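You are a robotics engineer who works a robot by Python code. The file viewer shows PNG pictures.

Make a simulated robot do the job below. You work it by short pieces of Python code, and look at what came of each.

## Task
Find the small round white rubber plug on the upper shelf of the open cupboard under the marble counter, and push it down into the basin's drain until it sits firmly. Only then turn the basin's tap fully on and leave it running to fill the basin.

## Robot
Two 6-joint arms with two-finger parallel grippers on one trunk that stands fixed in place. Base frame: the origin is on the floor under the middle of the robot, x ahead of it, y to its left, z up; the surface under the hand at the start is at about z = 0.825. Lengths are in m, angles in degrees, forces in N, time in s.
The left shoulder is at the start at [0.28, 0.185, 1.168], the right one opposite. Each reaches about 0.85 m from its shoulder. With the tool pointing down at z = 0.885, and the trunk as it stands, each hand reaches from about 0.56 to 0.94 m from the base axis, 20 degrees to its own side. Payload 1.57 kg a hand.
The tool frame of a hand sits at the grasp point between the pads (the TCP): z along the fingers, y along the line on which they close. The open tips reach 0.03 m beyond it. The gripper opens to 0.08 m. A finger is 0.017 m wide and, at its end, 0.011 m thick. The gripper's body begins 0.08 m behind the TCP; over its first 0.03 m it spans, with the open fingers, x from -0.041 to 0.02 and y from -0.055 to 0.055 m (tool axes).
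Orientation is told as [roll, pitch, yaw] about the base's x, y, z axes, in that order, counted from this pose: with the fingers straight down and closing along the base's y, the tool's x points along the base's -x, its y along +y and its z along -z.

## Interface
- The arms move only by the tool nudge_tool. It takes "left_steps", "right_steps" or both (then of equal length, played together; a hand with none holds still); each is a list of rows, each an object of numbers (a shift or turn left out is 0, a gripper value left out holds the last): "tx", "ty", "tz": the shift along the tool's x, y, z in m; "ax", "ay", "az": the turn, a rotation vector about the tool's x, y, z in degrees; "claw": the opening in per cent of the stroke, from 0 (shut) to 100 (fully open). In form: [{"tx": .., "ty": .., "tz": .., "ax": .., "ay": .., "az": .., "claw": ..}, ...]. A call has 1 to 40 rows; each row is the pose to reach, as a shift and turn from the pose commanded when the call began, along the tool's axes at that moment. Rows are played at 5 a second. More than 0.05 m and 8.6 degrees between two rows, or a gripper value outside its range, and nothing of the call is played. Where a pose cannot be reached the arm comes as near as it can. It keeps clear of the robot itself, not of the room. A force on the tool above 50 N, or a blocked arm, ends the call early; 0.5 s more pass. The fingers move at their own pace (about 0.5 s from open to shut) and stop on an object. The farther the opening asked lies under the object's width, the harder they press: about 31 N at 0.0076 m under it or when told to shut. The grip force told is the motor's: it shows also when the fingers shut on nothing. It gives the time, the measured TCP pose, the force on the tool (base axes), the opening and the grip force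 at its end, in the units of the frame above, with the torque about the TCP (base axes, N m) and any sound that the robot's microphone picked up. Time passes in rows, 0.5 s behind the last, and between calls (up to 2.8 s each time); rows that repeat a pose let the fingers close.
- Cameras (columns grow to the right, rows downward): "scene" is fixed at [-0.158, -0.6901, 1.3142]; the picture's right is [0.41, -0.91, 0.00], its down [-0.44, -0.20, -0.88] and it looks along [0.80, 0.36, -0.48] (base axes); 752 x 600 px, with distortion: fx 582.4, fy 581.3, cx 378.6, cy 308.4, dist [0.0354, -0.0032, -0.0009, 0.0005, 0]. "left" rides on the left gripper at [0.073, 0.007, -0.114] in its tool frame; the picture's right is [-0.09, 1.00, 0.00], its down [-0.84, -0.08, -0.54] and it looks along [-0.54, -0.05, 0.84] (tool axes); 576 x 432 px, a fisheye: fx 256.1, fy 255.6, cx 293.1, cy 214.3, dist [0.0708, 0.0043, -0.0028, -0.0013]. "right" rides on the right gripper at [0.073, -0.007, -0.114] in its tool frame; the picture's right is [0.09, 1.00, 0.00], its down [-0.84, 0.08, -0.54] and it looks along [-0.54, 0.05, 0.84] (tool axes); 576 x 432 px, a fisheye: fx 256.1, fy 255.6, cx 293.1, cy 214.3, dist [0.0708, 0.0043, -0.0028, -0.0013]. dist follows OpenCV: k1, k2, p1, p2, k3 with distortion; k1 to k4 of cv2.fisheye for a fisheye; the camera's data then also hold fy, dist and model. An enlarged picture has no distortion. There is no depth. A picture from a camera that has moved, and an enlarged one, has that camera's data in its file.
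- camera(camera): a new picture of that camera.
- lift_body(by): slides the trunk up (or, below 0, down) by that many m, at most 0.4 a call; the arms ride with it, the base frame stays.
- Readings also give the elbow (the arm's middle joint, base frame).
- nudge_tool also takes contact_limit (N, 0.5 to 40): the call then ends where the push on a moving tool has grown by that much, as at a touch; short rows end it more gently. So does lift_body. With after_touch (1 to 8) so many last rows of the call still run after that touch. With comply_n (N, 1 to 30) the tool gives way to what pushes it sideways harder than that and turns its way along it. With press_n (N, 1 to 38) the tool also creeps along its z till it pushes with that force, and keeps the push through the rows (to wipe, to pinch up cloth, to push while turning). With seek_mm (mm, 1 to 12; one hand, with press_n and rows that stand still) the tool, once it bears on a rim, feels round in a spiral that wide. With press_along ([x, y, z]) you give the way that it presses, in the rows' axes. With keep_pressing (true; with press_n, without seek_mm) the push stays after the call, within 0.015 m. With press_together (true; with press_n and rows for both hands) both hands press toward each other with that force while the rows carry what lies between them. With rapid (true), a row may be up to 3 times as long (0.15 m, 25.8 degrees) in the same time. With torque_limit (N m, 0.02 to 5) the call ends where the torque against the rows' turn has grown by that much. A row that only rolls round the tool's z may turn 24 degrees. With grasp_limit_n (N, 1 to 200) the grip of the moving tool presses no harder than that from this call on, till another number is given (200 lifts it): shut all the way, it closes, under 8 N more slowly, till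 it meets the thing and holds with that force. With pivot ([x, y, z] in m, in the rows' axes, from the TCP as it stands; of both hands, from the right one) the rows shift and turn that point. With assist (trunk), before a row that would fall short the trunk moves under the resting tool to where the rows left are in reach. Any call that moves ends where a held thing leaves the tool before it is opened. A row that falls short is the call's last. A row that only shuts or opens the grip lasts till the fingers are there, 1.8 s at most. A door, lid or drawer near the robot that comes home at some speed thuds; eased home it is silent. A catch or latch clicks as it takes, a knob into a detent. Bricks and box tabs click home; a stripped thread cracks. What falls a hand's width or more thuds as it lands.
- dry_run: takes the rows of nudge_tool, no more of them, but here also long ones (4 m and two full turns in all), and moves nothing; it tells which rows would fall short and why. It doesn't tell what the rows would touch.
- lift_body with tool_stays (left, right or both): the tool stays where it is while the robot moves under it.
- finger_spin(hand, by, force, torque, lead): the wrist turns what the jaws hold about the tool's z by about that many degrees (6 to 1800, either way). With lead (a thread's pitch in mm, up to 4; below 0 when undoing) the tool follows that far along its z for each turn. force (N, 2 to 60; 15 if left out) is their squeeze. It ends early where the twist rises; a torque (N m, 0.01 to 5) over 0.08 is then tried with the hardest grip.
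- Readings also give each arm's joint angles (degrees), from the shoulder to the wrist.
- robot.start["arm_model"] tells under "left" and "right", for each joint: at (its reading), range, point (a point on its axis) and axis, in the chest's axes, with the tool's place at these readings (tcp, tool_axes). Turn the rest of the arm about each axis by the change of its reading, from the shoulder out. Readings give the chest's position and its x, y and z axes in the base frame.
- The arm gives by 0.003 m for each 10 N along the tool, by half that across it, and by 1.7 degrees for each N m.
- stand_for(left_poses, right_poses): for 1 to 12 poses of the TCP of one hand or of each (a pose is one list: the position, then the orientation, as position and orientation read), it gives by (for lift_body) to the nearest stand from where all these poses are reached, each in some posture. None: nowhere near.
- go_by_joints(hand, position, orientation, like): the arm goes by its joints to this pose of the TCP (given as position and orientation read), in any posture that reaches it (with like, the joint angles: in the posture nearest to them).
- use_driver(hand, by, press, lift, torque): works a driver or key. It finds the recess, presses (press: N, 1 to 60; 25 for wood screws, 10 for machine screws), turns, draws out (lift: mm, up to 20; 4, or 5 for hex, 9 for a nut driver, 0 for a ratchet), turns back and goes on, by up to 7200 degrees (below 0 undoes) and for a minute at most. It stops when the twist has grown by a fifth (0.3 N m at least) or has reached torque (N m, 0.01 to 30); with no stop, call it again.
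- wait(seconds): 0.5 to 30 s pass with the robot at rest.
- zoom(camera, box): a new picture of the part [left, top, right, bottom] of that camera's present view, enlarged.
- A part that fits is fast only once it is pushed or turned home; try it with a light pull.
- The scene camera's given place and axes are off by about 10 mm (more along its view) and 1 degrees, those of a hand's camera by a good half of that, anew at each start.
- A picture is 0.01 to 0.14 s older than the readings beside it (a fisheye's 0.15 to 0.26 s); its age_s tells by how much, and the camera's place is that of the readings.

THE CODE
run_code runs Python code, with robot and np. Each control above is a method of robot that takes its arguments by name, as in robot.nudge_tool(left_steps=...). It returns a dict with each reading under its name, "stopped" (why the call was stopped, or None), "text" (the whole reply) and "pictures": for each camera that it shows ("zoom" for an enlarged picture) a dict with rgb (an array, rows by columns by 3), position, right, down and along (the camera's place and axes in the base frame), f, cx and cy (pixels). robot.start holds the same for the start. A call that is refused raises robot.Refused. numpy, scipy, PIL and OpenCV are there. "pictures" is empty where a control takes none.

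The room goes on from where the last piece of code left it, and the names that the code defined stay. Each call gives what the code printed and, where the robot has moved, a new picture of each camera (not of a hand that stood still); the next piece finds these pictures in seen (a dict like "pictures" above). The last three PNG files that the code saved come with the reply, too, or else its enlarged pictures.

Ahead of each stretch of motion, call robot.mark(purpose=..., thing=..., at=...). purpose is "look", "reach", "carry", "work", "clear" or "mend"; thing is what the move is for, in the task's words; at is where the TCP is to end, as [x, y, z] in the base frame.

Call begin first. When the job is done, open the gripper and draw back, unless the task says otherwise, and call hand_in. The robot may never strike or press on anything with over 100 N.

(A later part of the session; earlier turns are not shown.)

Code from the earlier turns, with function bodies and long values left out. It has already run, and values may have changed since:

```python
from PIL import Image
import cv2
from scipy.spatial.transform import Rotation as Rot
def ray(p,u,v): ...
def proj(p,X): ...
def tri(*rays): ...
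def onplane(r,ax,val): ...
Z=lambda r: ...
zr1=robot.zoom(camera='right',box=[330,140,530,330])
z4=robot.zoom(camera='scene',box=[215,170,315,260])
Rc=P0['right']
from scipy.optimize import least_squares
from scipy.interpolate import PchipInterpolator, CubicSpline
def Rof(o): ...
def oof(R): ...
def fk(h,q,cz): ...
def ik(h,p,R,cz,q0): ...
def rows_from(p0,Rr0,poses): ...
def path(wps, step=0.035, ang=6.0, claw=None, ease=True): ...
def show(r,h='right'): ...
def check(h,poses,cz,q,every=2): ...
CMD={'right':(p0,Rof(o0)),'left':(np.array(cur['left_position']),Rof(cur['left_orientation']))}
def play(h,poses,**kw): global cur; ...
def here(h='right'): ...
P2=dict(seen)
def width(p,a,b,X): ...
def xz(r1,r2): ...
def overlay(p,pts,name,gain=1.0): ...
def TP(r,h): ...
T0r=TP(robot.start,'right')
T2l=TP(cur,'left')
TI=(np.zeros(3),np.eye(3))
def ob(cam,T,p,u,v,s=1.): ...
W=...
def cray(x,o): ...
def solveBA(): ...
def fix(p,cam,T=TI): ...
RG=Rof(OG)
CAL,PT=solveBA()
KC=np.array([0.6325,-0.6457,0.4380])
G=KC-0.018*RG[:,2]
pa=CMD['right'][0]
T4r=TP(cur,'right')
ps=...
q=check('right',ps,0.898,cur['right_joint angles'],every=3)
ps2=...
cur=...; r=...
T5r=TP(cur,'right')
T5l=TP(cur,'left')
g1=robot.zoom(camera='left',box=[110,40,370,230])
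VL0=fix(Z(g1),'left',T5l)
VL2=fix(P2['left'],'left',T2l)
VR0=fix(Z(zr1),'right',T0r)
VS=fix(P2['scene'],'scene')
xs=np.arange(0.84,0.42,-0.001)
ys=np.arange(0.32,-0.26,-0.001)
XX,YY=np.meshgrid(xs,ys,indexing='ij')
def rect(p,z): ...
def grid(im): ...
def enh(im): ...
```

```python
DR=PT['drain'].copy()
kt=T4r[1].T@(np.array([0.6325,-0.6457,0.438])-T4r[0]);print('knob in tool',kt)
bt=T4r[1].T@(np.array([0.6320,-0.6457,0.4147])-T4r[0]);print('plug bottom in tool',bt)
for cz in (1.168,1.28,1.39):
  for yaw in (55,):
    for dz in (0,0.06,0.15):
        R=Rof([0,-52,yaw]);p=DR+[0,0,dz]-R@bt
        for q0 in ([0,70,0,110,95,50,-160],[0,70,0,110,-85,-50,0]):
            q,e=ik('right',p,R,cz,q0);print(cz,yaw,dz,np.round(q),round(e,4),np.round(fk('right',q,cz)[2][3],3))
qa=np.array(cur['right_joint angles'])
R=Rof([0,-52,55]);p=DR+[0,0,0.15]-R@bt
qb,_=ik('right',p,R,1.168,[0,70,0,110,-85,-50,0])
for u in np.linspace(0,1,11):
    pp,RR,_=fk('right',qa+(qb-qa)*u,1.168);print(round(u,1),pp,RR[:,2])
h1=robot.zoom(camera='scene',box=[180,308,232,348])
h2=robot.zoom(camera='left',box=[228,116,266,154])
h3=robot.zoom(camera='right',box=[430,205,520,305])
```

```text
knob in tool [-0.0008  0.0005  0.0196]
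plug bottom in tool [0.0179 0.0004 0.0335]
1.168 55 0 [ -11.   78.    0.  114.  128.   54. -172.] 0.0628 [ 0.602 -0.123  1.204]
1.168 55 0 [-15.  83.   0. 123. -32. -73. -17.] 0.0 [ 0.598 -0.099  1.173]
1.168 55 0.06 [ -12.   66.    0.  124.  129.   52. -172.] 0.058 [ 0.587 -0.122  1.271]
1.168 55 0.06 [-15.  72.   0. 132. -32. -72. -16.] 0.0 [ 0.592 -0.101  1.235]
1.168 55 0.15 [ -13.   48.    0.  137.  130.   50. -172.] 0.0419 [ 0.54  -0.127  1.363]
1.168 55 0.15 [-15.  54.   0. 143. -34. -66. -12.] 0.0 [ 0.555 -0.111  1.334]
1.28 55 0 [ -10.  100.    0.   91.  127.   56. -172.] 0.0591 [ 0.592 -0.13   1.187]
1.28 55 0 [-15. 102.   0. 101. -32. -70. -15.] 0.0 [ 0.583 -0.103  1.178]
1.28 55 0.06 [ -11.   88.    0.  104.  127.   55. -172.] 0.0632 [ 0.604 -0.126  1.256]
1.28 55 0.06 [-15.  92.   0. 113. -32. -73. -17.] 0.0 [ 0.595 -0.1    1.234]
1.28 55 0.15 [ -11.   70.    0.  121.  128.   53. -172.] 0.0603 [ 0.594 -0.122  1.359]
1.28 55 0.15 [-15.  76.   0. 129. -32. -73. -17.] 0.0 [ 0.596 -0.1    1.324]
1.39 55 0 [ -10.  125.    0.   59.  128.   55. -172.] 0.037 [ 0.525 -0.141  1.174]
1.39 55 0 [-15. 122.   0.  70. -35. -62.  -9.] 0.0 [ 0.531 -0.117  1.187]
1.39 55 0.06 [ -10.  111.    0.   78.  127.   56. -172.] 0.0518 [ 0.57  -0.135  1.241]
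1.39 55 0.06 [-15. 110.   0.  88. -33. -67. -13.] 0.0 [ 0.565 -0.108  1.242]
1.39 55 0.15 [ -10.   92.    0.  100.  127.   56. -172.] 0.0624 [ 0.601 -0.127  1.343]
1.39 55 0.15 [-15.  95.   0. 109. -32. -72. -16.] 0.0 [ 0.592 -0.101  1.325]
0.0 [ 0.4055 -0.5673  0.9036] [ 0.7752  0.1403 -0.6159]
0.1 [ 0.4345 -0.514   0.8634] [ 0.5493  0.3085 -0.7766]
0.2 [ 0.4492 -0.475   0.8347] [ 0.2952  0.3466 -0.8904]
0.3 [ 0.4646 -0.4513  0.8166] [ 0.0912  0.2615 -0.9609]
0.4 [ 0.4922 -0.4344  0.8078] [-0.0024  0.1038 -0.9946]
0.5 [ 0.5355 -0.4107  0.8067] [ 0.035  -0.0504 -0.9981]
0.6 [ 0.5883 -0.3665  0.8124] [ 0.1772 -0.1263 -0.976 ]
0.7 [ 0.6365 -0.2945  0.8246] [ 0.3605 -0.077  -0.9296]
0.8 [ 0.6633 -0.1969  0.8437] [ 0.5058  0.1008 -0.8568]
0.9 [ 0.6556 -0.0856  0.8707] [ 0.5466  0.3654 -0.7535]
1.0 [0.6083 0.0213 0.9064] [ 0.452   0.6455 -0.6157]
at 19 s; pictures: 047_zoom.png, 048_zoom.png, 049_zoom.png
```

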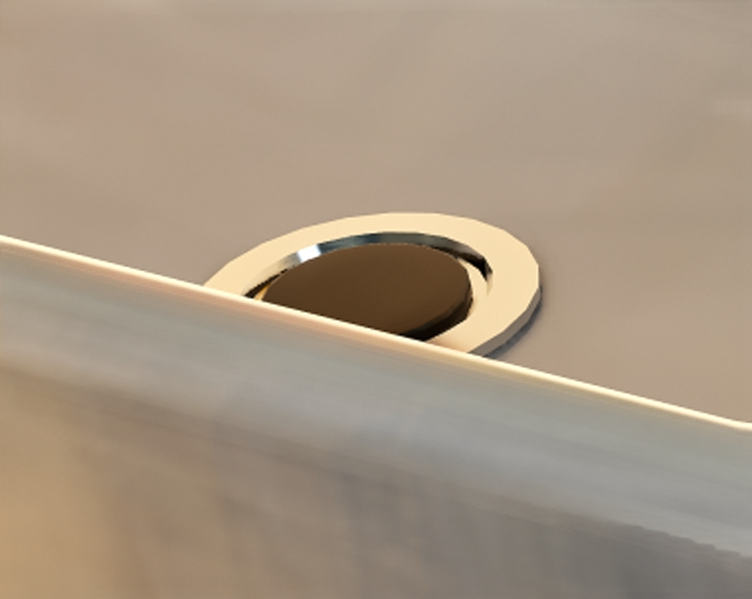

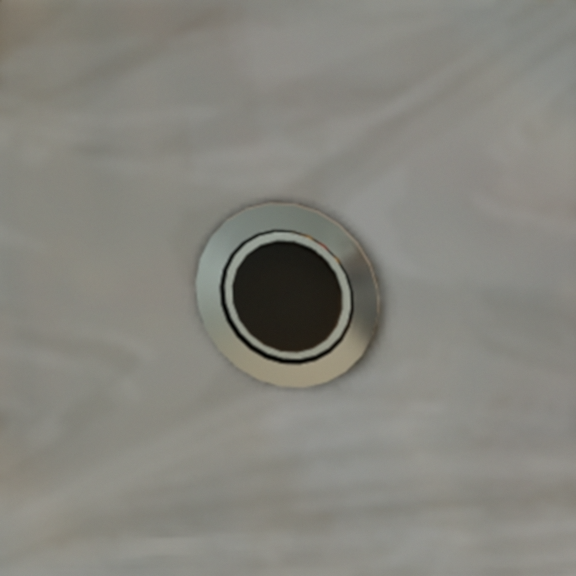

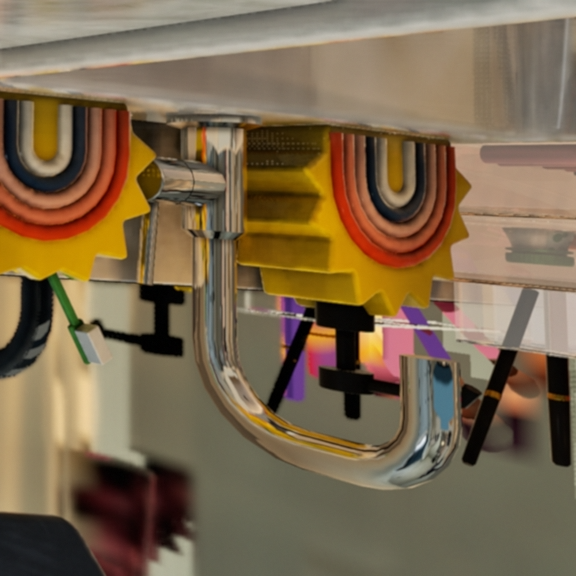

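```python
OD=[0,-52,55];RD=Rof(OD)
pend=DR+[0,0,0.115]-RD@bt
qa,_=ik('right',*CMD['right'],1.168,cur['right_joint angles'])
qb,e=ik('right',pend,RD,1.168,[0,70,0,110,-85,-50,0]);print(qa,qb,e)
fp=PchipInterpolator([0,.38,.72,1],np.array([CMD['right'][0],[0.56,-0.40,0.94],[0.625,-0.17,0.925],pend]))
fq=PchipInterpolator([0,.38,.52,1],np.array([qa[4:],[4,9,-87],[-2,-9,-72],qb[4:]]))
n=25;w=np.ones(n);w[[0,-1]]=.35;w[[1,-2]]=.7;us=np.cumsum(w)/w.sum()
ps=[];q=qa.copy();pl,Rl=CMD['right']
for u in us:
    def f(x): return fk('right',np.r_[x[0],x[1],0,x[2],fq(u)],1.168)[0]-fp(u)
    x=least_squares(f,q[[0,1,3]],xtol=1e-12,gtol=1e-14).x;q=np.r_[x[0],x[1],0,x[2],fq(u)]
    p,R,_=fk('right',q,1.168);R=Rot.from_matrix(R).as_matrix();ps.append((p,R))
    print(np.round(q),np.round(p,3),np.round(oof(R)),'cam',np.round(p+R@np.array([.085,-.01,-.135]),3),round(np.linalg.norm(p-pl),3),round(np.degrees(Rot.from_matrix(R@Rl.T).magnitude()),1));pl,Rl=p,R
print(robot.dry_run(right_steps=rows_from(*CMD['right'],ps))['text'])
```

```text
[  96.7228   58.0806    0.      105.3262   62.2491   58.3733 -161.1293] [-15.2649  61.2526   0.     139.4649 -32.7073 -68.8026 -14.0308] 8.173171144494796e-11
[  94.   56.    0.  105.   59.   56. -157.] [ 0.413 -0.562  0.907] [  2. -49.  12.] cam [ 0.262 -0.608  0.932] 0.01 4.7
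[  89.   53.    0.  106.   52.   52. -150.] [ 0.429 -0.551  0.911] [  5. -42.  15.] cam [ 0.287 -0.611  0.955] 0.019 8.9
[  81.   48.    0.  108.   43.   47. -139.] [ 0.45  -0.536  0.918] [  6. -32.  21.] cam [ 0.325 -0.609  0.985] 0.027 11.6
[  73.   45.    0.  110.   35.   41. -130.] [ 0.47  -0.519  0.924] [  6. -24.  26.] cam [ 0.363 -0.598  1.012] 0.027 10.2
[  65.   41.    0.  114.   27.   36. -121.] [ 0.489 -0.5    0.929] [  5. -16.  31.] cam [ 0.398 -0.58   1.033] 0.027 8.7
[  58.   38.    0.  117.   21.   30. -113.] [ 0.507 -0.481  0.933] [  3. -10.  35.] cam [ 0.429 -0.557  1.049] 0.027 7.3
[  52.   36.    0.  121.   15.   24. -105.] [ 0.523 -0.46   0.936] [ 0. -6. 39.] cam [ 0.453 -0.531  1.061] 0.026 6.0
[ 46.  34.   0. 125.  10.  19. -98.] [ 0.538 -0.439  0.938] [-3. -3. 42.] cam [ 0.472 -0.504  1.069] 0.026 4.9
[ 41.  32.   0. 129.   6.  13. -91.] [ 0.551 -0.417  0.94 ] [-6. -2. 44.] cam [ 0.485 -0.476  1.072] 0.026 4.0
[ 37.  31.   0. 133.   3.   7. -85.] [ 0.563 -0.394  0.94 ] [-9. -2. 46.] cam [ 0.493 -0.45   1.072] 0.026 3.4
[ 32.  30.   0. 136.   1.   2. -81.] [ 0.575 -0.368  0.939] [-12.  -2.  48.] cam [ 0.501 -0.423  1.07 ] 0.028 3.4
[ 27.  30.   0. 139.  -0.  -4. -76.] [ 0.586 -0.341  0.938] [-14.  -3.  50.] cam [ 0.508 -0.397  1.066] 0.03 3.7
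[ 22.  30.   0. 141.  -2.  -9. -72.] [ 0.597 -0.311  0.937] [-17.  -5.  53.] cam [ 0.515 -0.37   1.061] 0.031 3.9
[ 17.  31.   0. 144.  -4. -15. -67.] [ 0.607 -0.281  0.935] [-19.  -7.  56.] cam [ 0.521 -0.345  1.054] 0.032 4.0
[ 12.  32.   0. 145.  -7. -20. -62.] [ 0.615 -0.249  0.932] [-21. -10.  58.] cam [ 0.526 -0.32   1.045] 0.032 4.1
[  8.  33.   0. 147.  -9. -26. -57.] [ 0.621 -0.218  0.93 ] [-22. -14.  61.] cam [ 0.53  -0.296  1.035] 0.032 4.2
[  4.  35.   0. 148. -12. -31. -52.] [ 0.624 -0.187  0.927] [-23. -18.  63.] cam [ 0.531 -0.274  1.024] 0.031 4.3
[  1.  37.   0. 149. -14. -36. -47.] [ 0.625 -0.158  0.923] [-23. -22.  64.] cam [ 0.531 -0.253  1.011] 0.03 4.5
[ -2.  40.   0. 149. -17. -42. -42.] [ 0.625 -0.128  0.918] [-22. -26.  65.] cam [ 0.531 -0.232  0.996] 0.03 4.8
[ -5.  43.   0. 148. -20. -47. -36.] [ 0.624 -0.099  0.911] [-21. -31.  65.] cam [ 0.531 -0.21   0.978] 0.03 5.2
[ -8.  47.   0. 147. -23. -53. -31.] [ 0.622 -0.069  0.903] [-18. -36.  65.] cam [ 0.531 -0.188  0.958] 0.031 5.7
[-10.  51.   0. 145. -26. -58. -25.] [ 0.619 -0.04   0.893] [-14. -42.  63.] cam [ 0.531 -0.165  0.937] 0.031 6.1
[-13.  56.   0. 143. -29. -63. -20.] [ 0.615 -0.01   0.883] [ -8. -47.  60.] cam [ 0.529 -0.141  0.913] 0.032 6.6
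[-14.  59.   0. 141. -31. -67. -16.] [0.611 0.011 0.875] [ -3. -50.  57.] cam [ 0.527 -0.123  0.896] 0.023 4.9
[-15.  61.   0. 139. -33. -69. -14.] [0.608 0.021 0.871] [ -0. -52.  55.] cam [ 0.525 -0.114  0.888] 0.011 2.6
right hand would fall short: row 17, 18, 19, 20, 21 (row 17: joint 3 at its end (1 is at the shoulder); short by 0.021 m and 3.0 degrees; another posture of the arm reaches the last pose; with assist the robot looks for a place from which the rows are in reach)
at 19 s; pictures: scene
```

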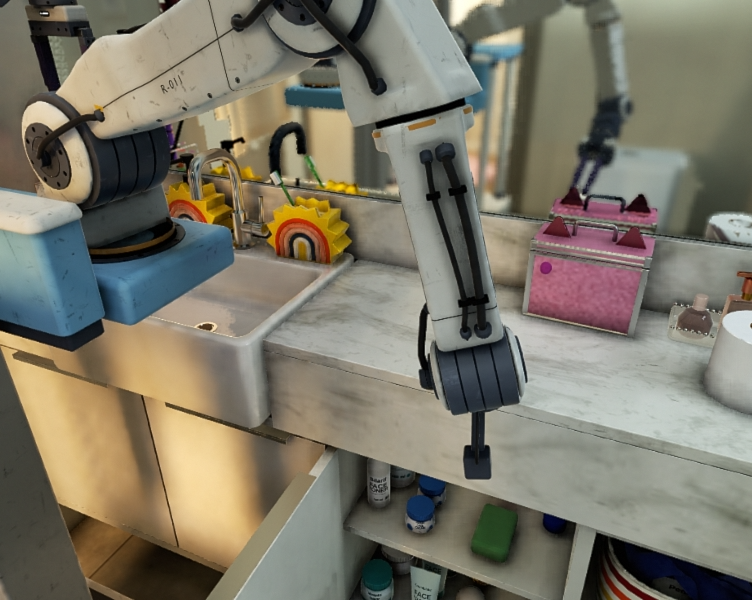

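```python
fp=PchipInterpolator([0,.40,.70,1],np.array([CMD['right'][0],[0.575,-0.40,0.925],[0.648,-0.18,0.915],pend]))
fq=PchipInterpolator([0,.40,.52,1],np.array([qa[4:],[5,8,-88],[-2,-9,-72],qb[4:]]))
def at_u(u,q):
    def f(x): return fk('right',np.r_[x[0],x[1],0,x[2],fq(u)],1.168)[0]-fp(u)
    x=least_squares(f,q[[0,1,3]],xtol=1e-12,gtol=1e-14).x;q=np.r_[x[0],x[1],0,x[2],fq(u)]
    p,R,_=fk('right',q,1.168);return q,p,Rot.from_matrix(R).as_matrix()
U=np.linspace(0,1,61);q=qa.copy();L=[]
for u in U:
    q,p,R=at_u(u,q);L.append((p,R))
ds=[np.hypot(np.linalg.norm(L[i+1][0]-L[i][0])/.045,np.degrees(Rot.from_matrix(L[i+1][1]@L[i][1].T).magnitude())/8.4) for i in range(60)]
sv=np.r_[0,np.cumsum(ds)];n=int(np.ceil(sv[-1]))+2
w=np.ones(n);w[[0,-1]]=.35;w[[1,-2]]=.7;us=np.interp(np.cumsum(w)/w.sum()*sv[-1],sv,U)
ps=[];q=qa.copy();pl,Rl=CMD['right']
disc=[bt+T4r[1].T@np.array([.023*np.cos(a),.023*np.sin(a),0]) for a in np.linspace(0,6.28,16)]
for u in us:
    q,p,R=at_u(u,q);ps.append((p,R))
    print(np.round(q),np.round(p,3),'plug low',round(min((p+R@d)[2] for d in disc),3),'cam',np.round(p+R@np.array([.085,-.01,-.135]),3),round(np.linalg.norm(p-pl),3),round(np.degrees(Rot.from_matrix(R@Rl.T).magnitude()),1));pl,Rl=p,R
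ps[-1]=(pend,RD)
print(robot.dry_run(right_steps=rows_from(*CMD['right'],ps))['text'])
```

```text
[  95.   57.    0.  105.   60.   57. -159.] [ 0.411 -0.564  0.905] plug low 0.869 cam [ 0.258 -0.607  0.926] 0.006 2.7
[  92.   55.    0.  105.   56.   55. -155.] [ 0.421 -0.559  0.907] plug low 0.868 cam [ 0.273 -0.611  0.939] 0.012 5.4
[  87.   53.    0.  105.   51.   52. -149.] [ 0.436 -0.551  0.91 ] plug low 0.868 cam [ 0.297 -0.615  0.957] 0.017 7.7
[  82.   50.    0.  106.   45.   48. -142.] [ 0.451 -0.541  0.912] plug low 0.867 cam [ 0.323 -0.614  0.975] 0.018 7.6
[  76.   48.    0.  108.   39.   44. -136.] [ 0.467 -0.529  0.915] plug low 0.867 cam [ 0.352 -0.609  0.993] 0.02 7.5
[  70.   45.    0.  110.   33.   39. -129.] [ 0.483 -0.516  0.917] plug low 0.868 cam [ 0.382 -0.598  1.01 ] 0.022 7.3
[  64.   43.    0.  112.   27.   35. -121.] [ 0.5   -0.5    0.919] plug low 0.869 cam [ 0.412 -0.582  1.025] 0.024 7.1
[  57.   41.    0.  116.   22.   29. -114.] [ 0.518 -0.48   0.922] plug low 0.87 cam [ 0.442 -0.559  1.038] 0.026 6.7
[  50.   38.    0.  120.   16.   23. -106.] [ 0.537 -0.458  0.923] plug low 0.872 cam [ 0.469 -0.53   1.049] 0.029 6.3
[ 43.  36.   0. 124.  10.  16. -97.] [ 0.556 -0.431  0.925] plug low 0.873 cam [ 0.491 -0.496  1.055] 0.033 5.7
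[ 37.  35.   0. 129.   5.   8. -88.] [ 0.574 -0.401  0.925] plug low 0.873 cam [ 0.507 -0.46   1.058] 0.035 5.0
[ 30.  34.   0. 133.   2.   1. -81.] [ 0.592 -0.368  0.925] plug low 0.873 cam [ 0.518 -0.424  1.055] 0.037 4.6
[ 24.  34.   0. 136.  -1.  -6. -75.] [ 0.608 -0.334  0.924] plug low 0.873 cam [ 0.528 -0.392  1.05 ] 0.037 4.5
[ 19.  34.   0. 139.  -4. -12. -69.] [ 0.622 -0.3    0.922] plug low 0.872 cam [ 0.537 -0.362  1.043] 0.037 4.5
[ 14.  35.   0. 140.  -6. -18. -63.] [ 0.633 -0.265  0.92 ] plug low 0.87 cam [ 0.545 -0.333  1.034] 0.037 4.6
[  9.  37.   0. 142.  -9. -24. -58.] [ 0.642 -0.229  0.918] plug low 0.868 cam [ 0.55  -0.306  1.024] 0.037 4.7
[  5.  38.   0. 143. -12. -30. -52.] [ 0.648 -0.194  0.916] plug low 0.867 cam [ 0.552 -0.279  1.012] 0.036 5.0
[  1.  40.   0. 144. -15. -37. -46.] [ 0.648 -0.159  0.913] plug low 0.865 cam [ 0.551 -0.254  0.998] 0.035 5.3
[ -2.  43.   0. 145. -18. -43. -40.] [ 0.646 -0.126  0.908] plug low 0.861 cam [ 0.55  -0.23   0.982] 0.034 5.5
[ -5.  46.   0. 145. -21. -48. -34.] [ 0.643 -0.094  0.902] plug low 0.857 cam [ 0.547 -0.207  0.964] 0.033 5.7
[ -8.  49.   0. 144. -24. -54. -29.] [ 0.638 -0.064  0.896] plug low 0.852 cam [ 0.544 -0.183  0.945] 0.032 5.9
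[-10.  53.   0. 143. -27. -59. -24.] [ 0.63  -0.034  0.888] plug low 0.847 cam [ 0.54  -0.161  0.926] 0.031 6.0
[-13.  57.   0. 141. -30. -64. -19.] [ 0.621 -0.007  0.88 ] plug low 0.842 cam [ 0.534 -0.138  0.907] 0.03 6.1
[-14.  60.   0. 140. -32. -67. -16.] [0.613 0.012 0.874] plug low 0.838 cam [ 0.528 -0.122  0.894] 0.021 4.3
[-15.  61.   0. 139. -33. -69. -14.] [0.608 0.021 0.871] plug low 0.837 cam [ 0.525 -0.114  0.888] 0.011 2.2
every row is in reach
at 19 s; pictures: scene
```

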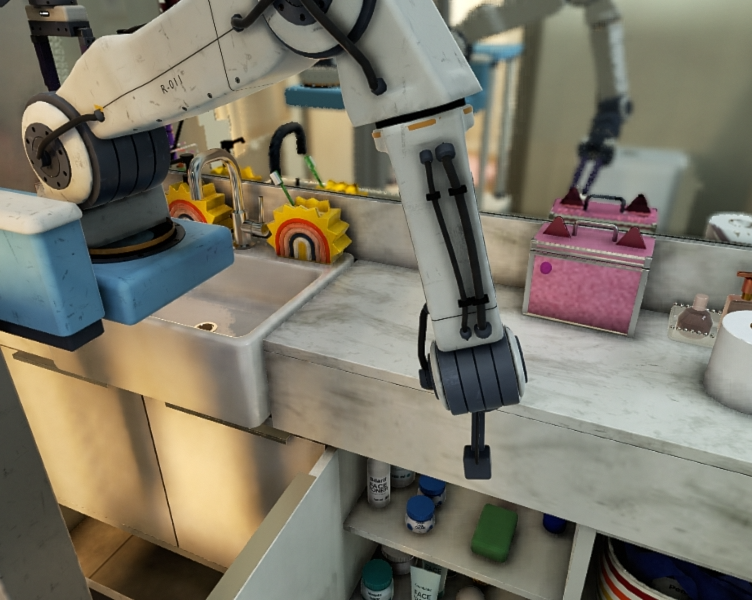

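```python
robot.mark(purpose='carry',thing='white rubber plug',at=list(map(float,DR-RD@bt)))
r=play('right',ps)
T6r=TP(cur,'right');T6l=TP(cur,'left')
i1=robot.zoom(camera='right',box=[235,120,365,250])
pr=robot.camera(camera='right')['pictures']['right'];R6=pr
u,v=proj(fix(pr,'right',T6r),DR)[0];print(u,v)
i2=robot.zoom(camera='right',box=[int(u-45),max(0,int(v-35)),int(u+45),max(0,int(v-35))+70])
u,v=proj(fix(pr,'right',T6r),[0.773,-0.017,0.93])[0];print(u,v)
i3=robot.zoom(camera='right',box=[int(u-70),int(v-75),int(u+70),int(v+75)])
```

```text
stopped: None t 24.4 {'position': [0.6067, 0.0226, 0.8739], 'orientation': [0.4, -52.1, 54.6], 'ft_force': [0.0, 0.6, -0.5], 'moment': [0.02, -0.01, -0.02], 'gripper_width': 0.0194, 'grasp_force': 30.8, 'joint angles': [-15.4, 60.8, 0.0, 140.0, -32.7, -69.0, -13.8], 'elbow': [0.5758, -0.1013, 1.2963], "joints allow a turn about the tool's z of": [180.0, -150.0]} chest [0.2806, -0.0003, 1.168]
308.1440892044217 28.36457819417373
113.49529580179635 270.6954936814765
at 24 s; pictures: scene, right, 055_zoom.png, 057_zoom.png, 058_zoom.png
```

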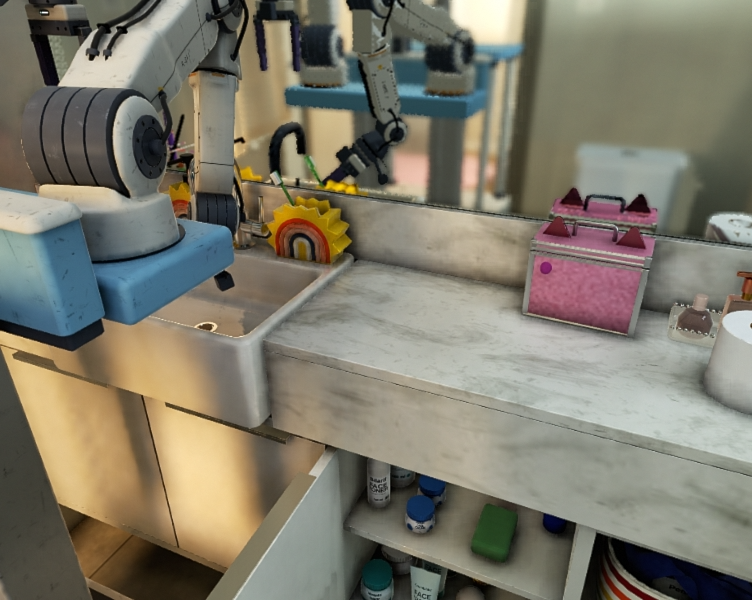

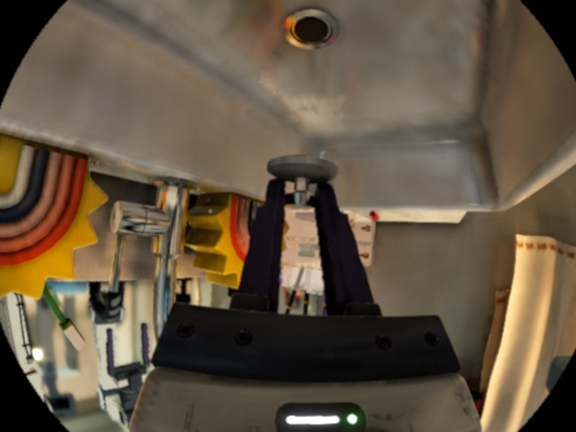

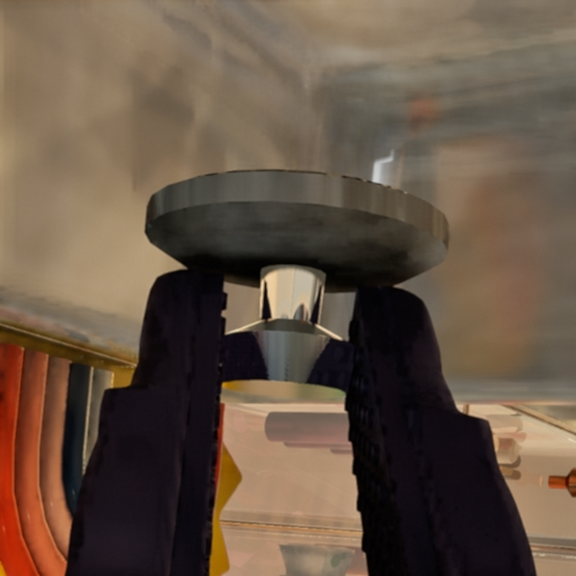

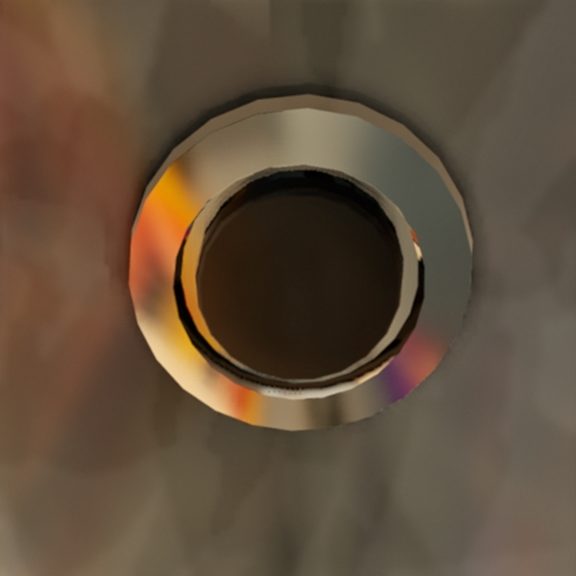

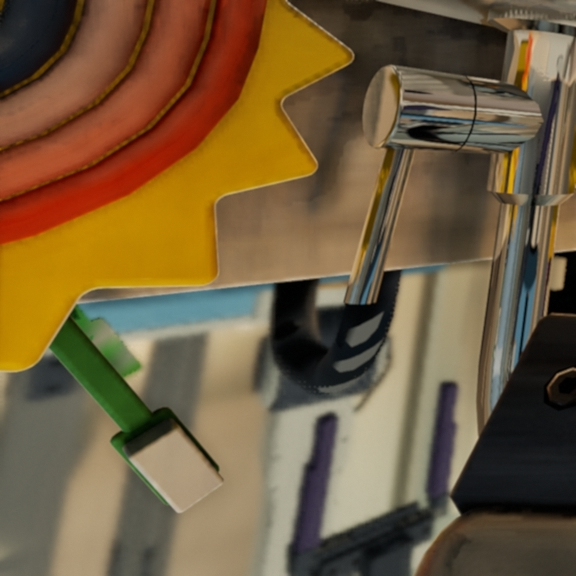

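```python
def circ(p,pts,z):
    X=np.array([onplane(ray(p,*uv),2,z)[:2] for uv in pts])
    s=np.linalg.lstsq(np.c_[2*X,np.ones(len(X))],(X**2).sum(1),rcond=None)[0];rr=np.sqrt(s[2]+s[0]**2+s[1]**2)
    return np.r_[s[:2],z],rr,np.std(np.linalg.norm(X-s[:2],axis=1))
I2=fix(Z(i2),'right',T6r)
fl=[(308,108),(230,124),(170,168),(130,282),(160,366),(225,418),(298,431),(372,419),(435,372),(472,282),(440,170),(385,126)]
c,rr,sd=circ(I2,fl,0.7217);print(c,rr,sd);uv=proj(I2,c)[0];print(uv)
W['drain']+= [ob('right',T6r,Z(i2),*uv),ob('left',T5l,Z(h2),288,295)]
W['drain'][3]=ob('scene',TI,Z(h1),366,297)
W['levertop']+=[ob('right',T6r,Z(i3),360,304),ob('right',T5r,Z(h3),146,285,2)]
W['hubend']=[ob('right',T6r,Z(i3),378,107),ob('scene',TI,Z(z4),377,392)]
W['pinbase']=[ob('right',T6r,Z(i3),401,148),ob('scene',TI,Z(z4),352,343)]
W['sunA']=[ob('right',T6r,Z(i3),316,172),ob('scene',TI,Z(z4),388,362)]
W['sunB']=[ob('right',T6r,Z(i3),217,282),ob('scene',TI,Z(z4),428,273)]
W['sun0']=[ob('right',T6r,Z(i3),353,57),ob('scene',TI,Z(z4),386,470)]
W['brush']=[ob('right',T6r,Z(i3),223,481,2),ob('scene',TI,Z(z4),408,33,2)]
CAL,PT=solveBA()
print(circ(fix(Z(i2),'right',T6r),fl,PT['drain'][2]))
j1=robot.zoom(camera='left',box=[200,110,280,190])
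J1=fix(Z(j1),'left',T6l)
kt=T4r[1].T@((PT['knob']+PT['disc'])/2*[1,1,0]+[0,0,PT['disc'][2]]-T4r[0]);print('disc top in tool',kt)
ring=lambda c,r:[c+r*np.array([np.cos(a),np.sin(a),0]) for a in np.linspace(0,6.283,17)]
overlay(J1,ring(T6r[0]+T6r[1]@kt,.0228)+ring(PT['drain'],.0235),'o1.png')
overlay(fix(Z(i1),'right',T6r),ring(T6r[0]+T6r[1]@kt,.0228),'o2.png',1.3)
```

```text
[0.6159 0.038  0.7217] 0.02336934919238386 0.00017859350460294325
[299.6545 291.3137]
cost 24.8209324697686 n 245 max 2.6069131678571282
scene [ 0.0091  0.0045 -0.0098] [ 0.5125 -0.1649 -0.2676]
right [ 0.0053 -0.0033 -0.0099] [0.402  0.4093 0.1716]
left [ 0.0011 -0.0056 -0.0009] [ 0.1442  0.051  -0.098 ]
[ 0.0009  0.008   0.018   0.0341  0.0187 -0.0891]
knob [ 0.6318 -0.6454  0.4421]
disc [ 0.6305 -0.6453  0.4205]
shelfdiv [ 0.5326 -0.7019  0.4148]
shelfL [ 0.5314 -0.3005  0.4141]
drain [0.6149 0.0354 0.7232]
levertop [ 0.7729 -0.0165  0.9501]
tapbase [0.7734 0.0396 0.8422]
door [ 0.4327 -0.3109  0.6287]
door2 [ 0.4306 -0.281   0.6284]
apronR [ 0.4904 -1.0625  0.6476]
dot [ 0.7271 -0.5815  0.917 ]
hubend [ 0.7734 -0.0194  0.8825]
pinbase [ 0.7757 -0.0101  0.8964]
sunA [ 0.7506 -0.0402  0.9035]
sunB [ 0.7514 -0.0568  0.9329]
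sun0 [ 0.7509 -0.0355  0.8682]
brush [ 0.7729 -0.0438  0.996 ]
(array([0.6149, 0.036 , 0.7232]), np.float64(0.02315665005137134), np.float64(0.00017307180802628695))
disc top in tool [0.0139 0.0006 0.0292]
at 24 s; pictures: o1.png, o2.png
```

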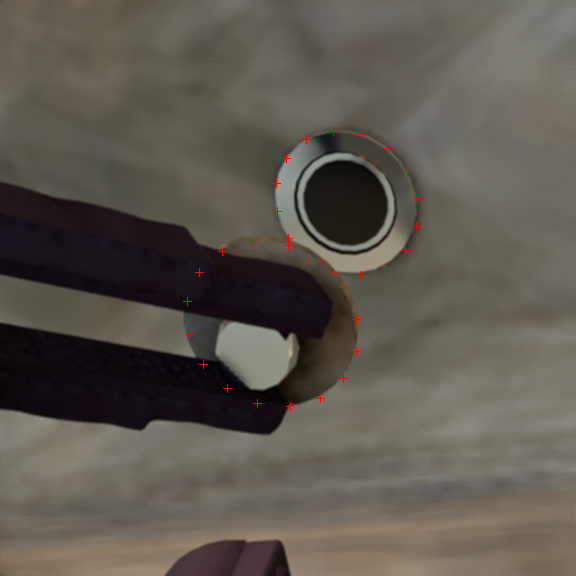

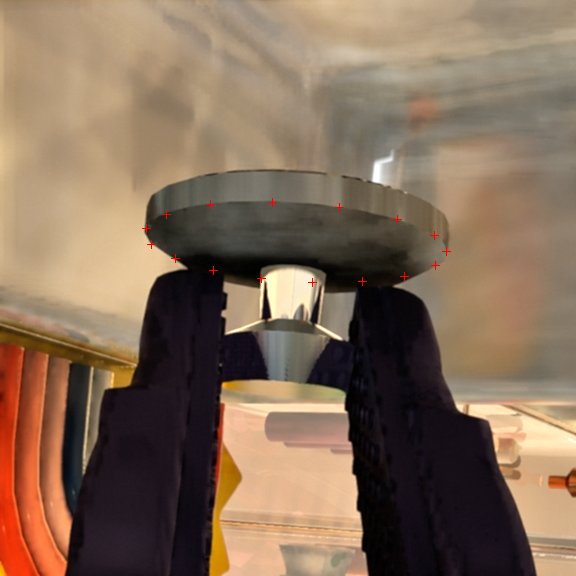

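```python
DR=np.array([0.6149,0.0357,0.7232])
bt=kt+T4r[1].T@np.array([0,0,-0.0055])
seat=DR-RD@bt;print(seat)
ps=path([here(),(seat+[0,0,0.009],OD)],step=0.024)
r=play('right',ps)
def views():
    T=TP(cur,'right');Tl=TP(cur,'left')
    a=robot.zoom(camera='left',box=[222,110,272,160]);b=robot.zoom(camera='right',box=[240,105,360,225])
    c=T[0]+T[1]@kt;print('disc top by arm',c)
    overlay(fix(Z(a),'left',Tl),ring(np.r_[DR[:2],c[2]],.0228)+ring(DR,.0232),'o1.png',1.2)
    overlay(fix(Z(b),'right',T),ring(DR,.0232),'o2.png',1.3)
    return a,b,T,Tl
v1=views()
```

```text
[0.6071 0.0235 0.7577]
stopped: None t 26.3 {'position': [0.6052, 0.0218, 0.7676], 'orientation': [0.4, -52.2, 54.6], 'ft_force': [-0.8, 0.1, -0.1], 'moment': [0.01, 0.01, 0.01], 'gripper_width': 0.0194, 'grasp_force': 31.7, 'joint angles': [-15.4, 81.2, 0.0, 125.1, -31.7, -73.7, -16.9], 'elbow': [0.5969, -0.0998, 1.1822], "joints allow a turn about the tool's z of": [190.0, -150.0]} chest [0.2806, -0.0003, 1.168]
disc top by arm [0.613  0.0341 0.7387]
at 26 s; pictures: scene, right, o1.png, o2.png
```

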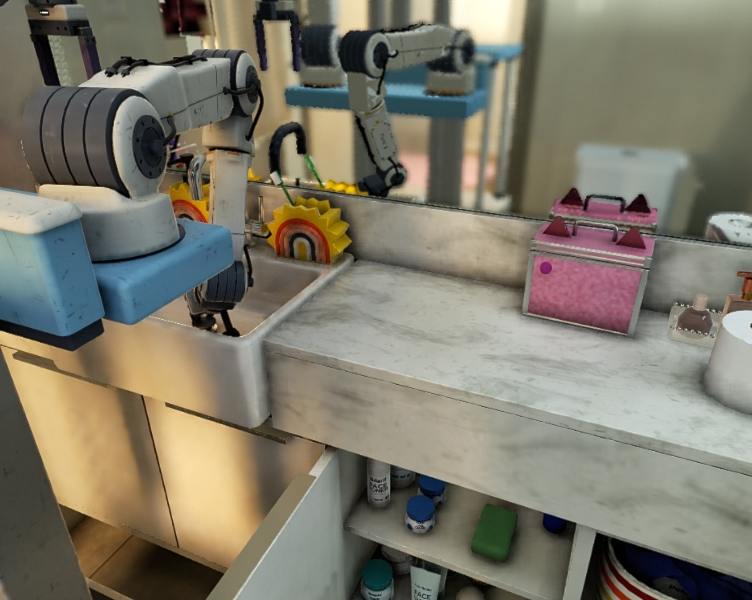

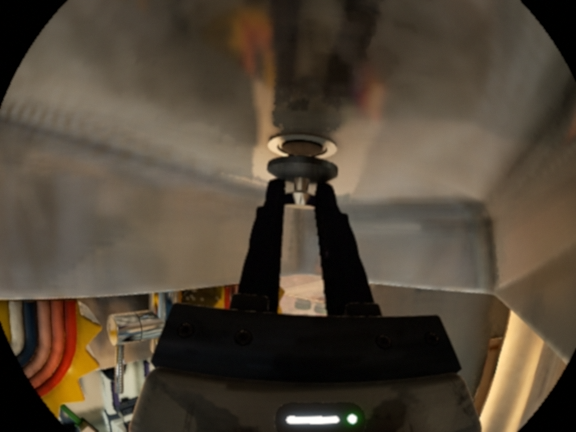

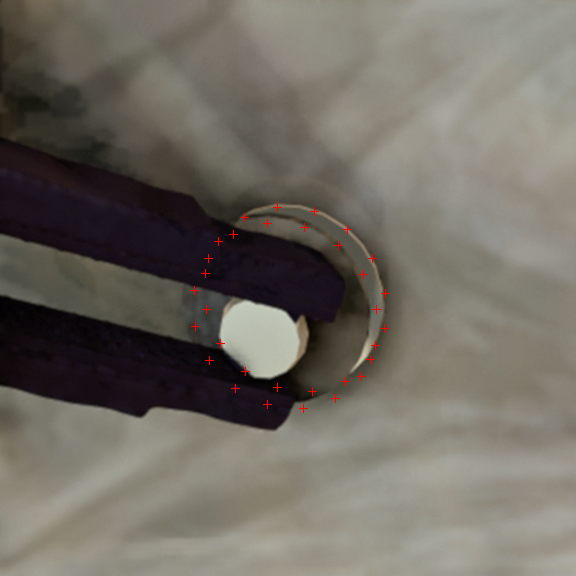

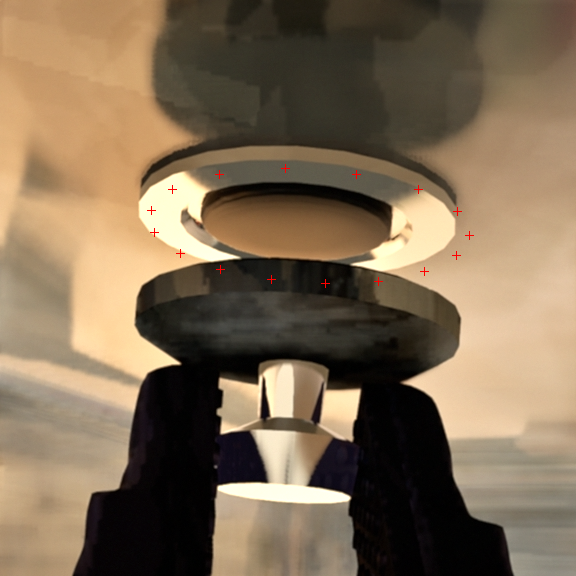

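```python
pa=CMD['right'][0]+[0.0022,0.0013,0]
ps=[(pa+[0,0,-d],RD) for d in (0.002,0.005,0.008,0.010,0.012,0.014,0.016)]
r=play('right',ps,contact_limit=5);print(r['text'])
v2=views()
```

```text
stopped: stopped in row 7 (right hand): the force on the tool changed by as much as was asked; the commanded pose now lies on the row's line, as far along as the tool got t 28.3 {'position': [0.6098, 0.0254, 0.7556], 'orientation': [0.2, -52.2, 54.7], 'ft_force': [0.0, 0.2, 1.5], 'moment': [0.04, -0.01, 0.02], 'gripper_width': 0.0194, 'grasp_force': 31.2, 'joint angles': [-16.0, 83.1, 0.0, 122.6, -31.3, -73.3, -16.3], 'elbow': [0.5936, -0.0941, 1.1731], "joints allow a turn about the tool's z of": [180.0, -150.0]} chest [0.2806, -0.0003, 1.168]
t: 28.3
left_position: [0.5503, 0.1505, 1.1637]
left_orientation: [0.1, 0.1, 0.0]
left_ft_force: [-0.1, -0.2, -0.3]
left_moment: [0.03, -0.04, -0.01]
left_gripper_width: 0.0798
left_grasp_force: 0.2
left_joint angles: [-7.0, -6.0, 0.0, 125.0, 0.0, 61.1, 7.1]
left_elbow: [0.2781, 0.1853, 1.4991]
right_position: [0.6098, 0.0254, 0.7556]
right_orientation: [0.2, -52.2, 54.7]
right_ft_force: [0.0, 0.2, 1.5]
right_moment: [0.04, -0.01, 0.02]
right_gripper_width: 0.0194
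right_grasp_force: 31.2
right_joint angles: [-16.0, 83.1, 0.0, 122.6, -31.3, -73.3, -16.3]
right_elbow: [0.5936, -0.0941, 1.1731]
right joints allow a turn about the tool's z of: [180.0, -150.0]
trunk travel left (down, up): [-0.763, 0.227]
chest position: [0.2806, -0.0003, 1.168]
chest axes: [[1.0, 0.0, 0.0], [0.0, 1.0, 0.0], [0.0, 0.0, 1.0]]
stopped in row 7 (right hand): the force on the tool changed by as much as was asked; the commanded pose now lies on the row's line, as far along as the tool got
disc top by arm [0.6177 0.0377 0.7267]
at 28 s; pictures: scene, right, o1.png, o2.png
```

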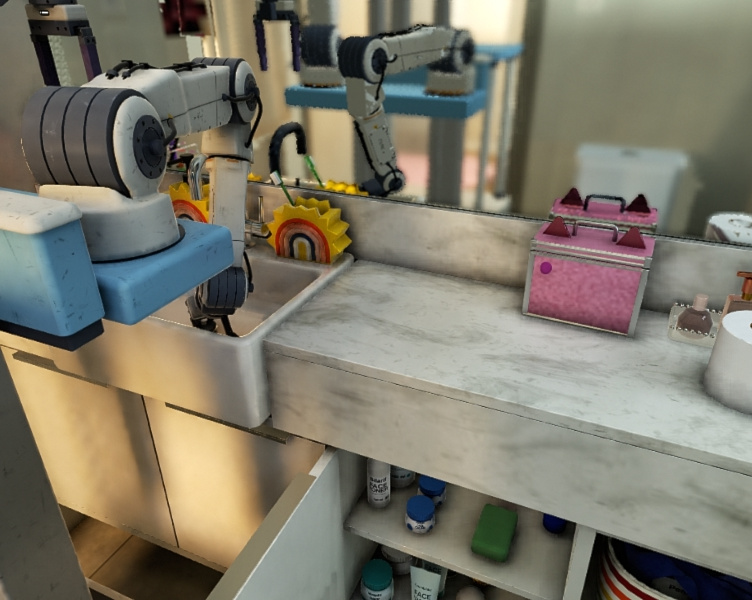

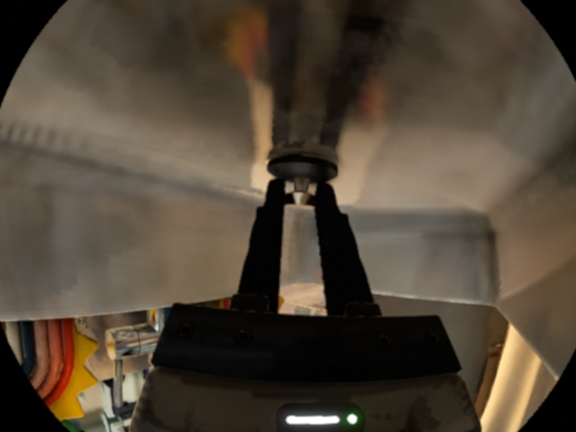

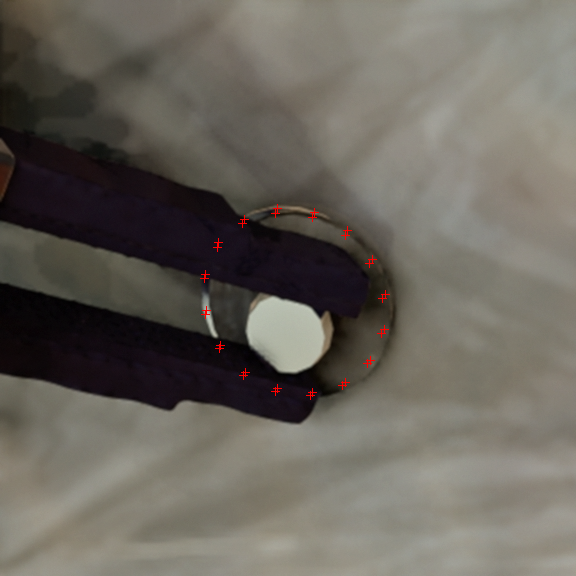

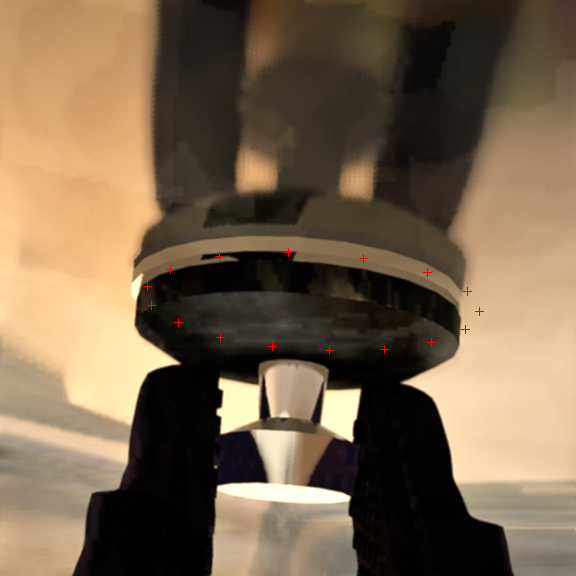

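```python
robot.mark(purpose='work',thing='white rubber plug',at=[0.6088,0.0235,0.752])
pa,Ra=CMD['right']
r=play('right',[(pa+[-0.0011,-0.0019,0.0002],Ra)])
v3=views()
```

```text
stopped: None t 29.0 {'position': [0.608, 0.0227, 0.7567], 'orientation': [0.3, -52.1, 54.6], 'ft_force': [0.1, -0.1, -0.1], 'moment': [0.01, 0.04, 0.0], 'gripper_width': 0.0194, 'grasp_force': 30.8, 'joint angles': [-15.4, 83.0, 0.0, 122.9, -31.7, -73.3, -16.6], 'elbow': [0.5989, -0.0974, 1.1755], "joints allow a turn about the tool's z of": [180.0, -150.0]} chest [0.2806, -0.0003, 1.168]
disc top by arm [0.6158 0.035  0.7278]
at 29 s; pictures: scene, o1.png, o2.png
```

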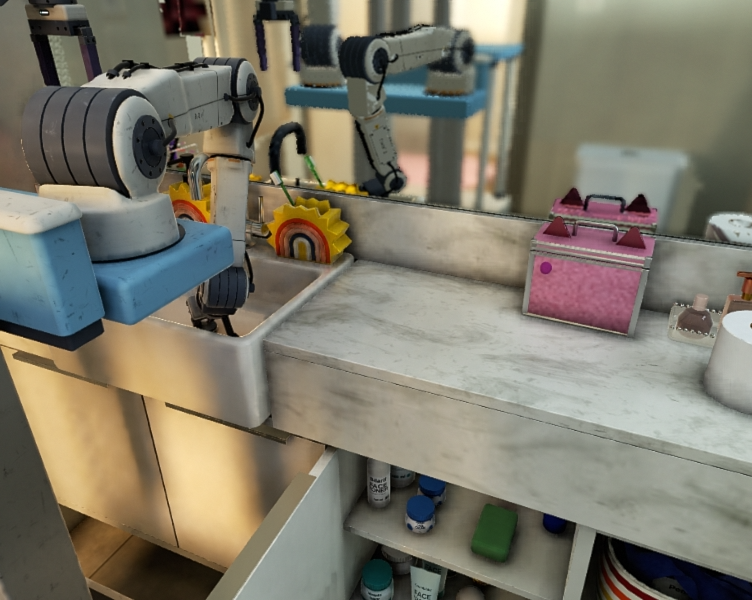

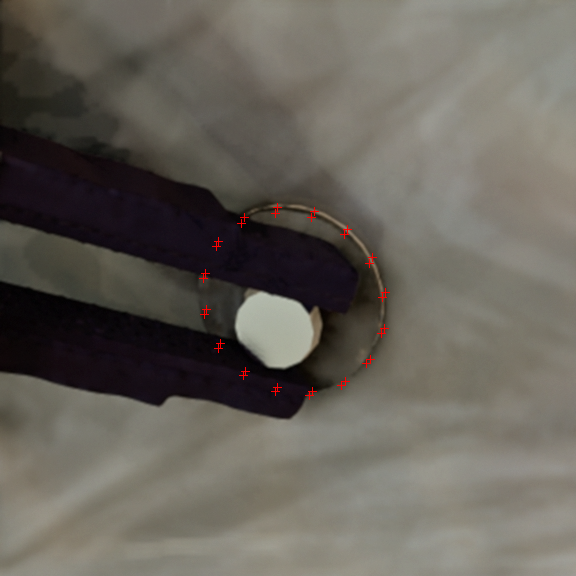

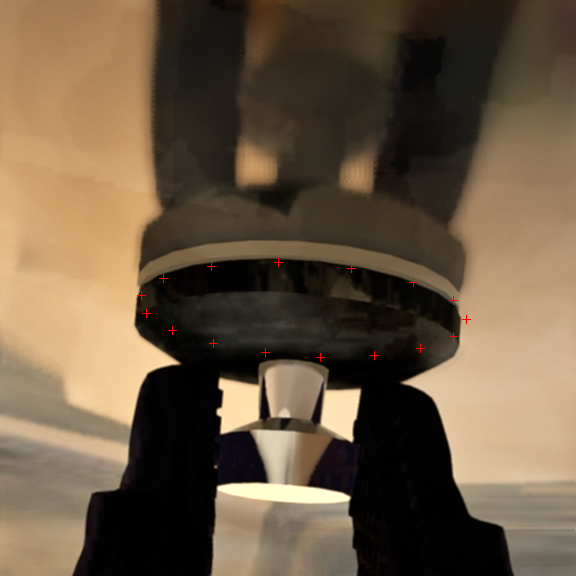

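```python
pa,Ra=CMD['right'];pre_press=(pa.copy(),Ra.copy())
dn=list(map(float,Ra.T@np.array([0,0,-1.])))
r=play('right',[(pa,Ra)]*8,press_n=25,press_along=dn);print(r['text'][-500:])
v4=views()
```

```text
stopped: None t 30.8 {'position': [0.6088, 0.0235, 0.7544], 'orientation': [0.1, -53.3, 55.0], 'ft_force': [-3.5, -1.6, 24.8], 'mean force': [-2.87, -1.55, 20.71], 'moment': [0.24, -0.15, 0.02], 'gripper_width': 0.0194, 'grasp_force': 30.9, 'joint angles': [-15.0, 84.1, 0.0, 122.2, -32.4, -74.7, -17.1], 'elbow': [0.599, -0.0975, 1.1652], "joints allow a turn about the tool's z of": [180.0, -150.0]} chest [0.2791, -0.0008, 1.1682]
.0]
right_ft_force: [-3.5, -1.6, 24.8]
right_mean force: [-2.87, -1.55, 20.71]
right_moment: [0.24, -0.15, 0.02]
right_gripper_width: 0.0194
right_grasp_force: 30.9
right_joint angles: [-15.0, 84.1, 0.0, 122.2, -32.4, -74.7, -17.1]
right_elbow: [0.599, -0.0975, 1.1652]
right joints allow a turn about the tool's z of: [180.0, -150.0]
trunk travel left (down, up): [-0.763, 0.227]
chest position: [0.2791, -0.0008, 1.1682]
chest axes: [[1.0, 0.0, 0.0006], [0.0, 1.0, 0.0001], [-0.0006, -0.0001, 1.0]]
disc top by arm [0.617  0.0363 0.7258]
at 31 s; pictures: scene, o1.png, o2.png
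```

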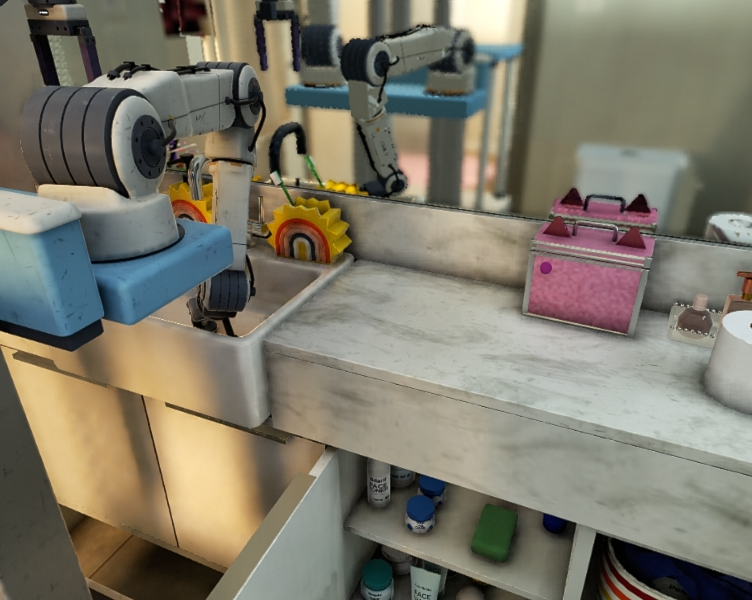

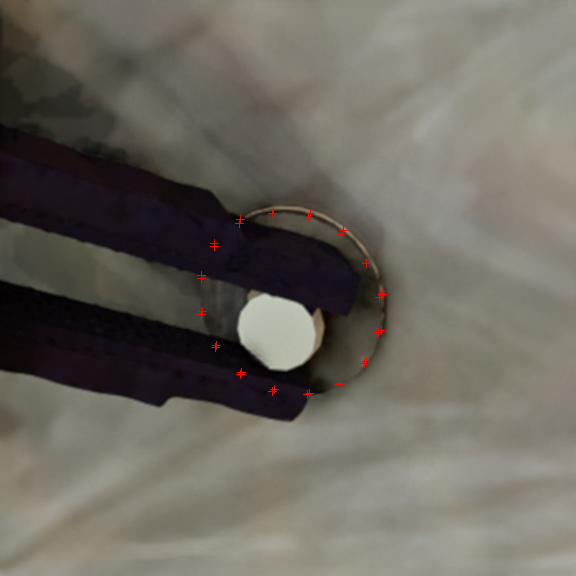

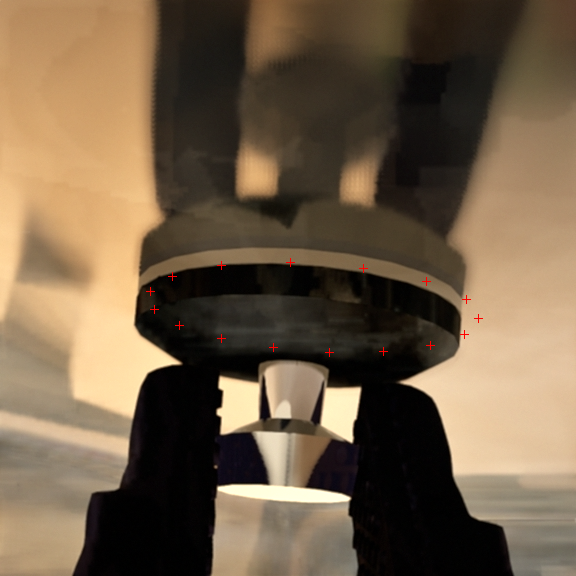

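```python
r=robot.wait(seconds=0.5);cur=r;show(r)
```

```text
stopped: None t 31.3 {'position': [0.6089, 0.0235, 0.7544], 'orientation': [0.1, -53.4, 55.0], 'ft_force': [-2.8, -1.5, 23.7], 'mean force': [-2.85, -1.26, 23.88], 'moment': [0.22, -0.15, 0.02], 'gripper_width': 0.0194, 'grasp_force': 30.6, 'joint angles': [-15.0, 84.1, 0.0, 122.2, -32.4, -74.7, -17.1], 'elbow': [0.599, -0.0975, 1.1652]} chest [0.2791, -0.0008, 1.1682]
at 31 s; pictures: scene
```

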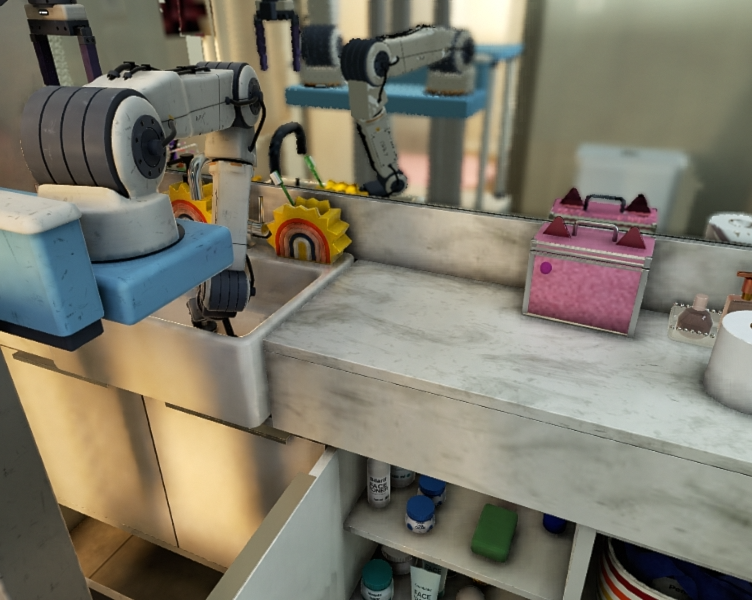

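```python
CMD['right']=(np.array([0.608,0.0227,0.7495]),pre_press[1])
pa,Ra=CMD['right']
r=play('right',[(pa+[0,0,d],Ra) for d in (0.002,0.004,0.0055)])
```

```text
stopped: None t 32.2 {'position': [0.6091, 0.0237, 0.7546], 'orientation': [0.1, -53.0, 54.8], 'ft_force': [-0.5, 1.7, 9.8], 'moment': [0.27, -0.08, 0.02], 'gripper_width': 0.0194, 'grasp_force': 31.2, 'joint angles': [-15.1, 83.8, 0.0, 122.4, -32.2, -74.3, -17.0], 'elbow': [0.5992, -0.099, 1.1673], "joints allow a turn about the tool's z of": [180.0, -150.0]} chest [0.2796, -0.0006, 1.1678]
at 32 s; pictures: scene
```

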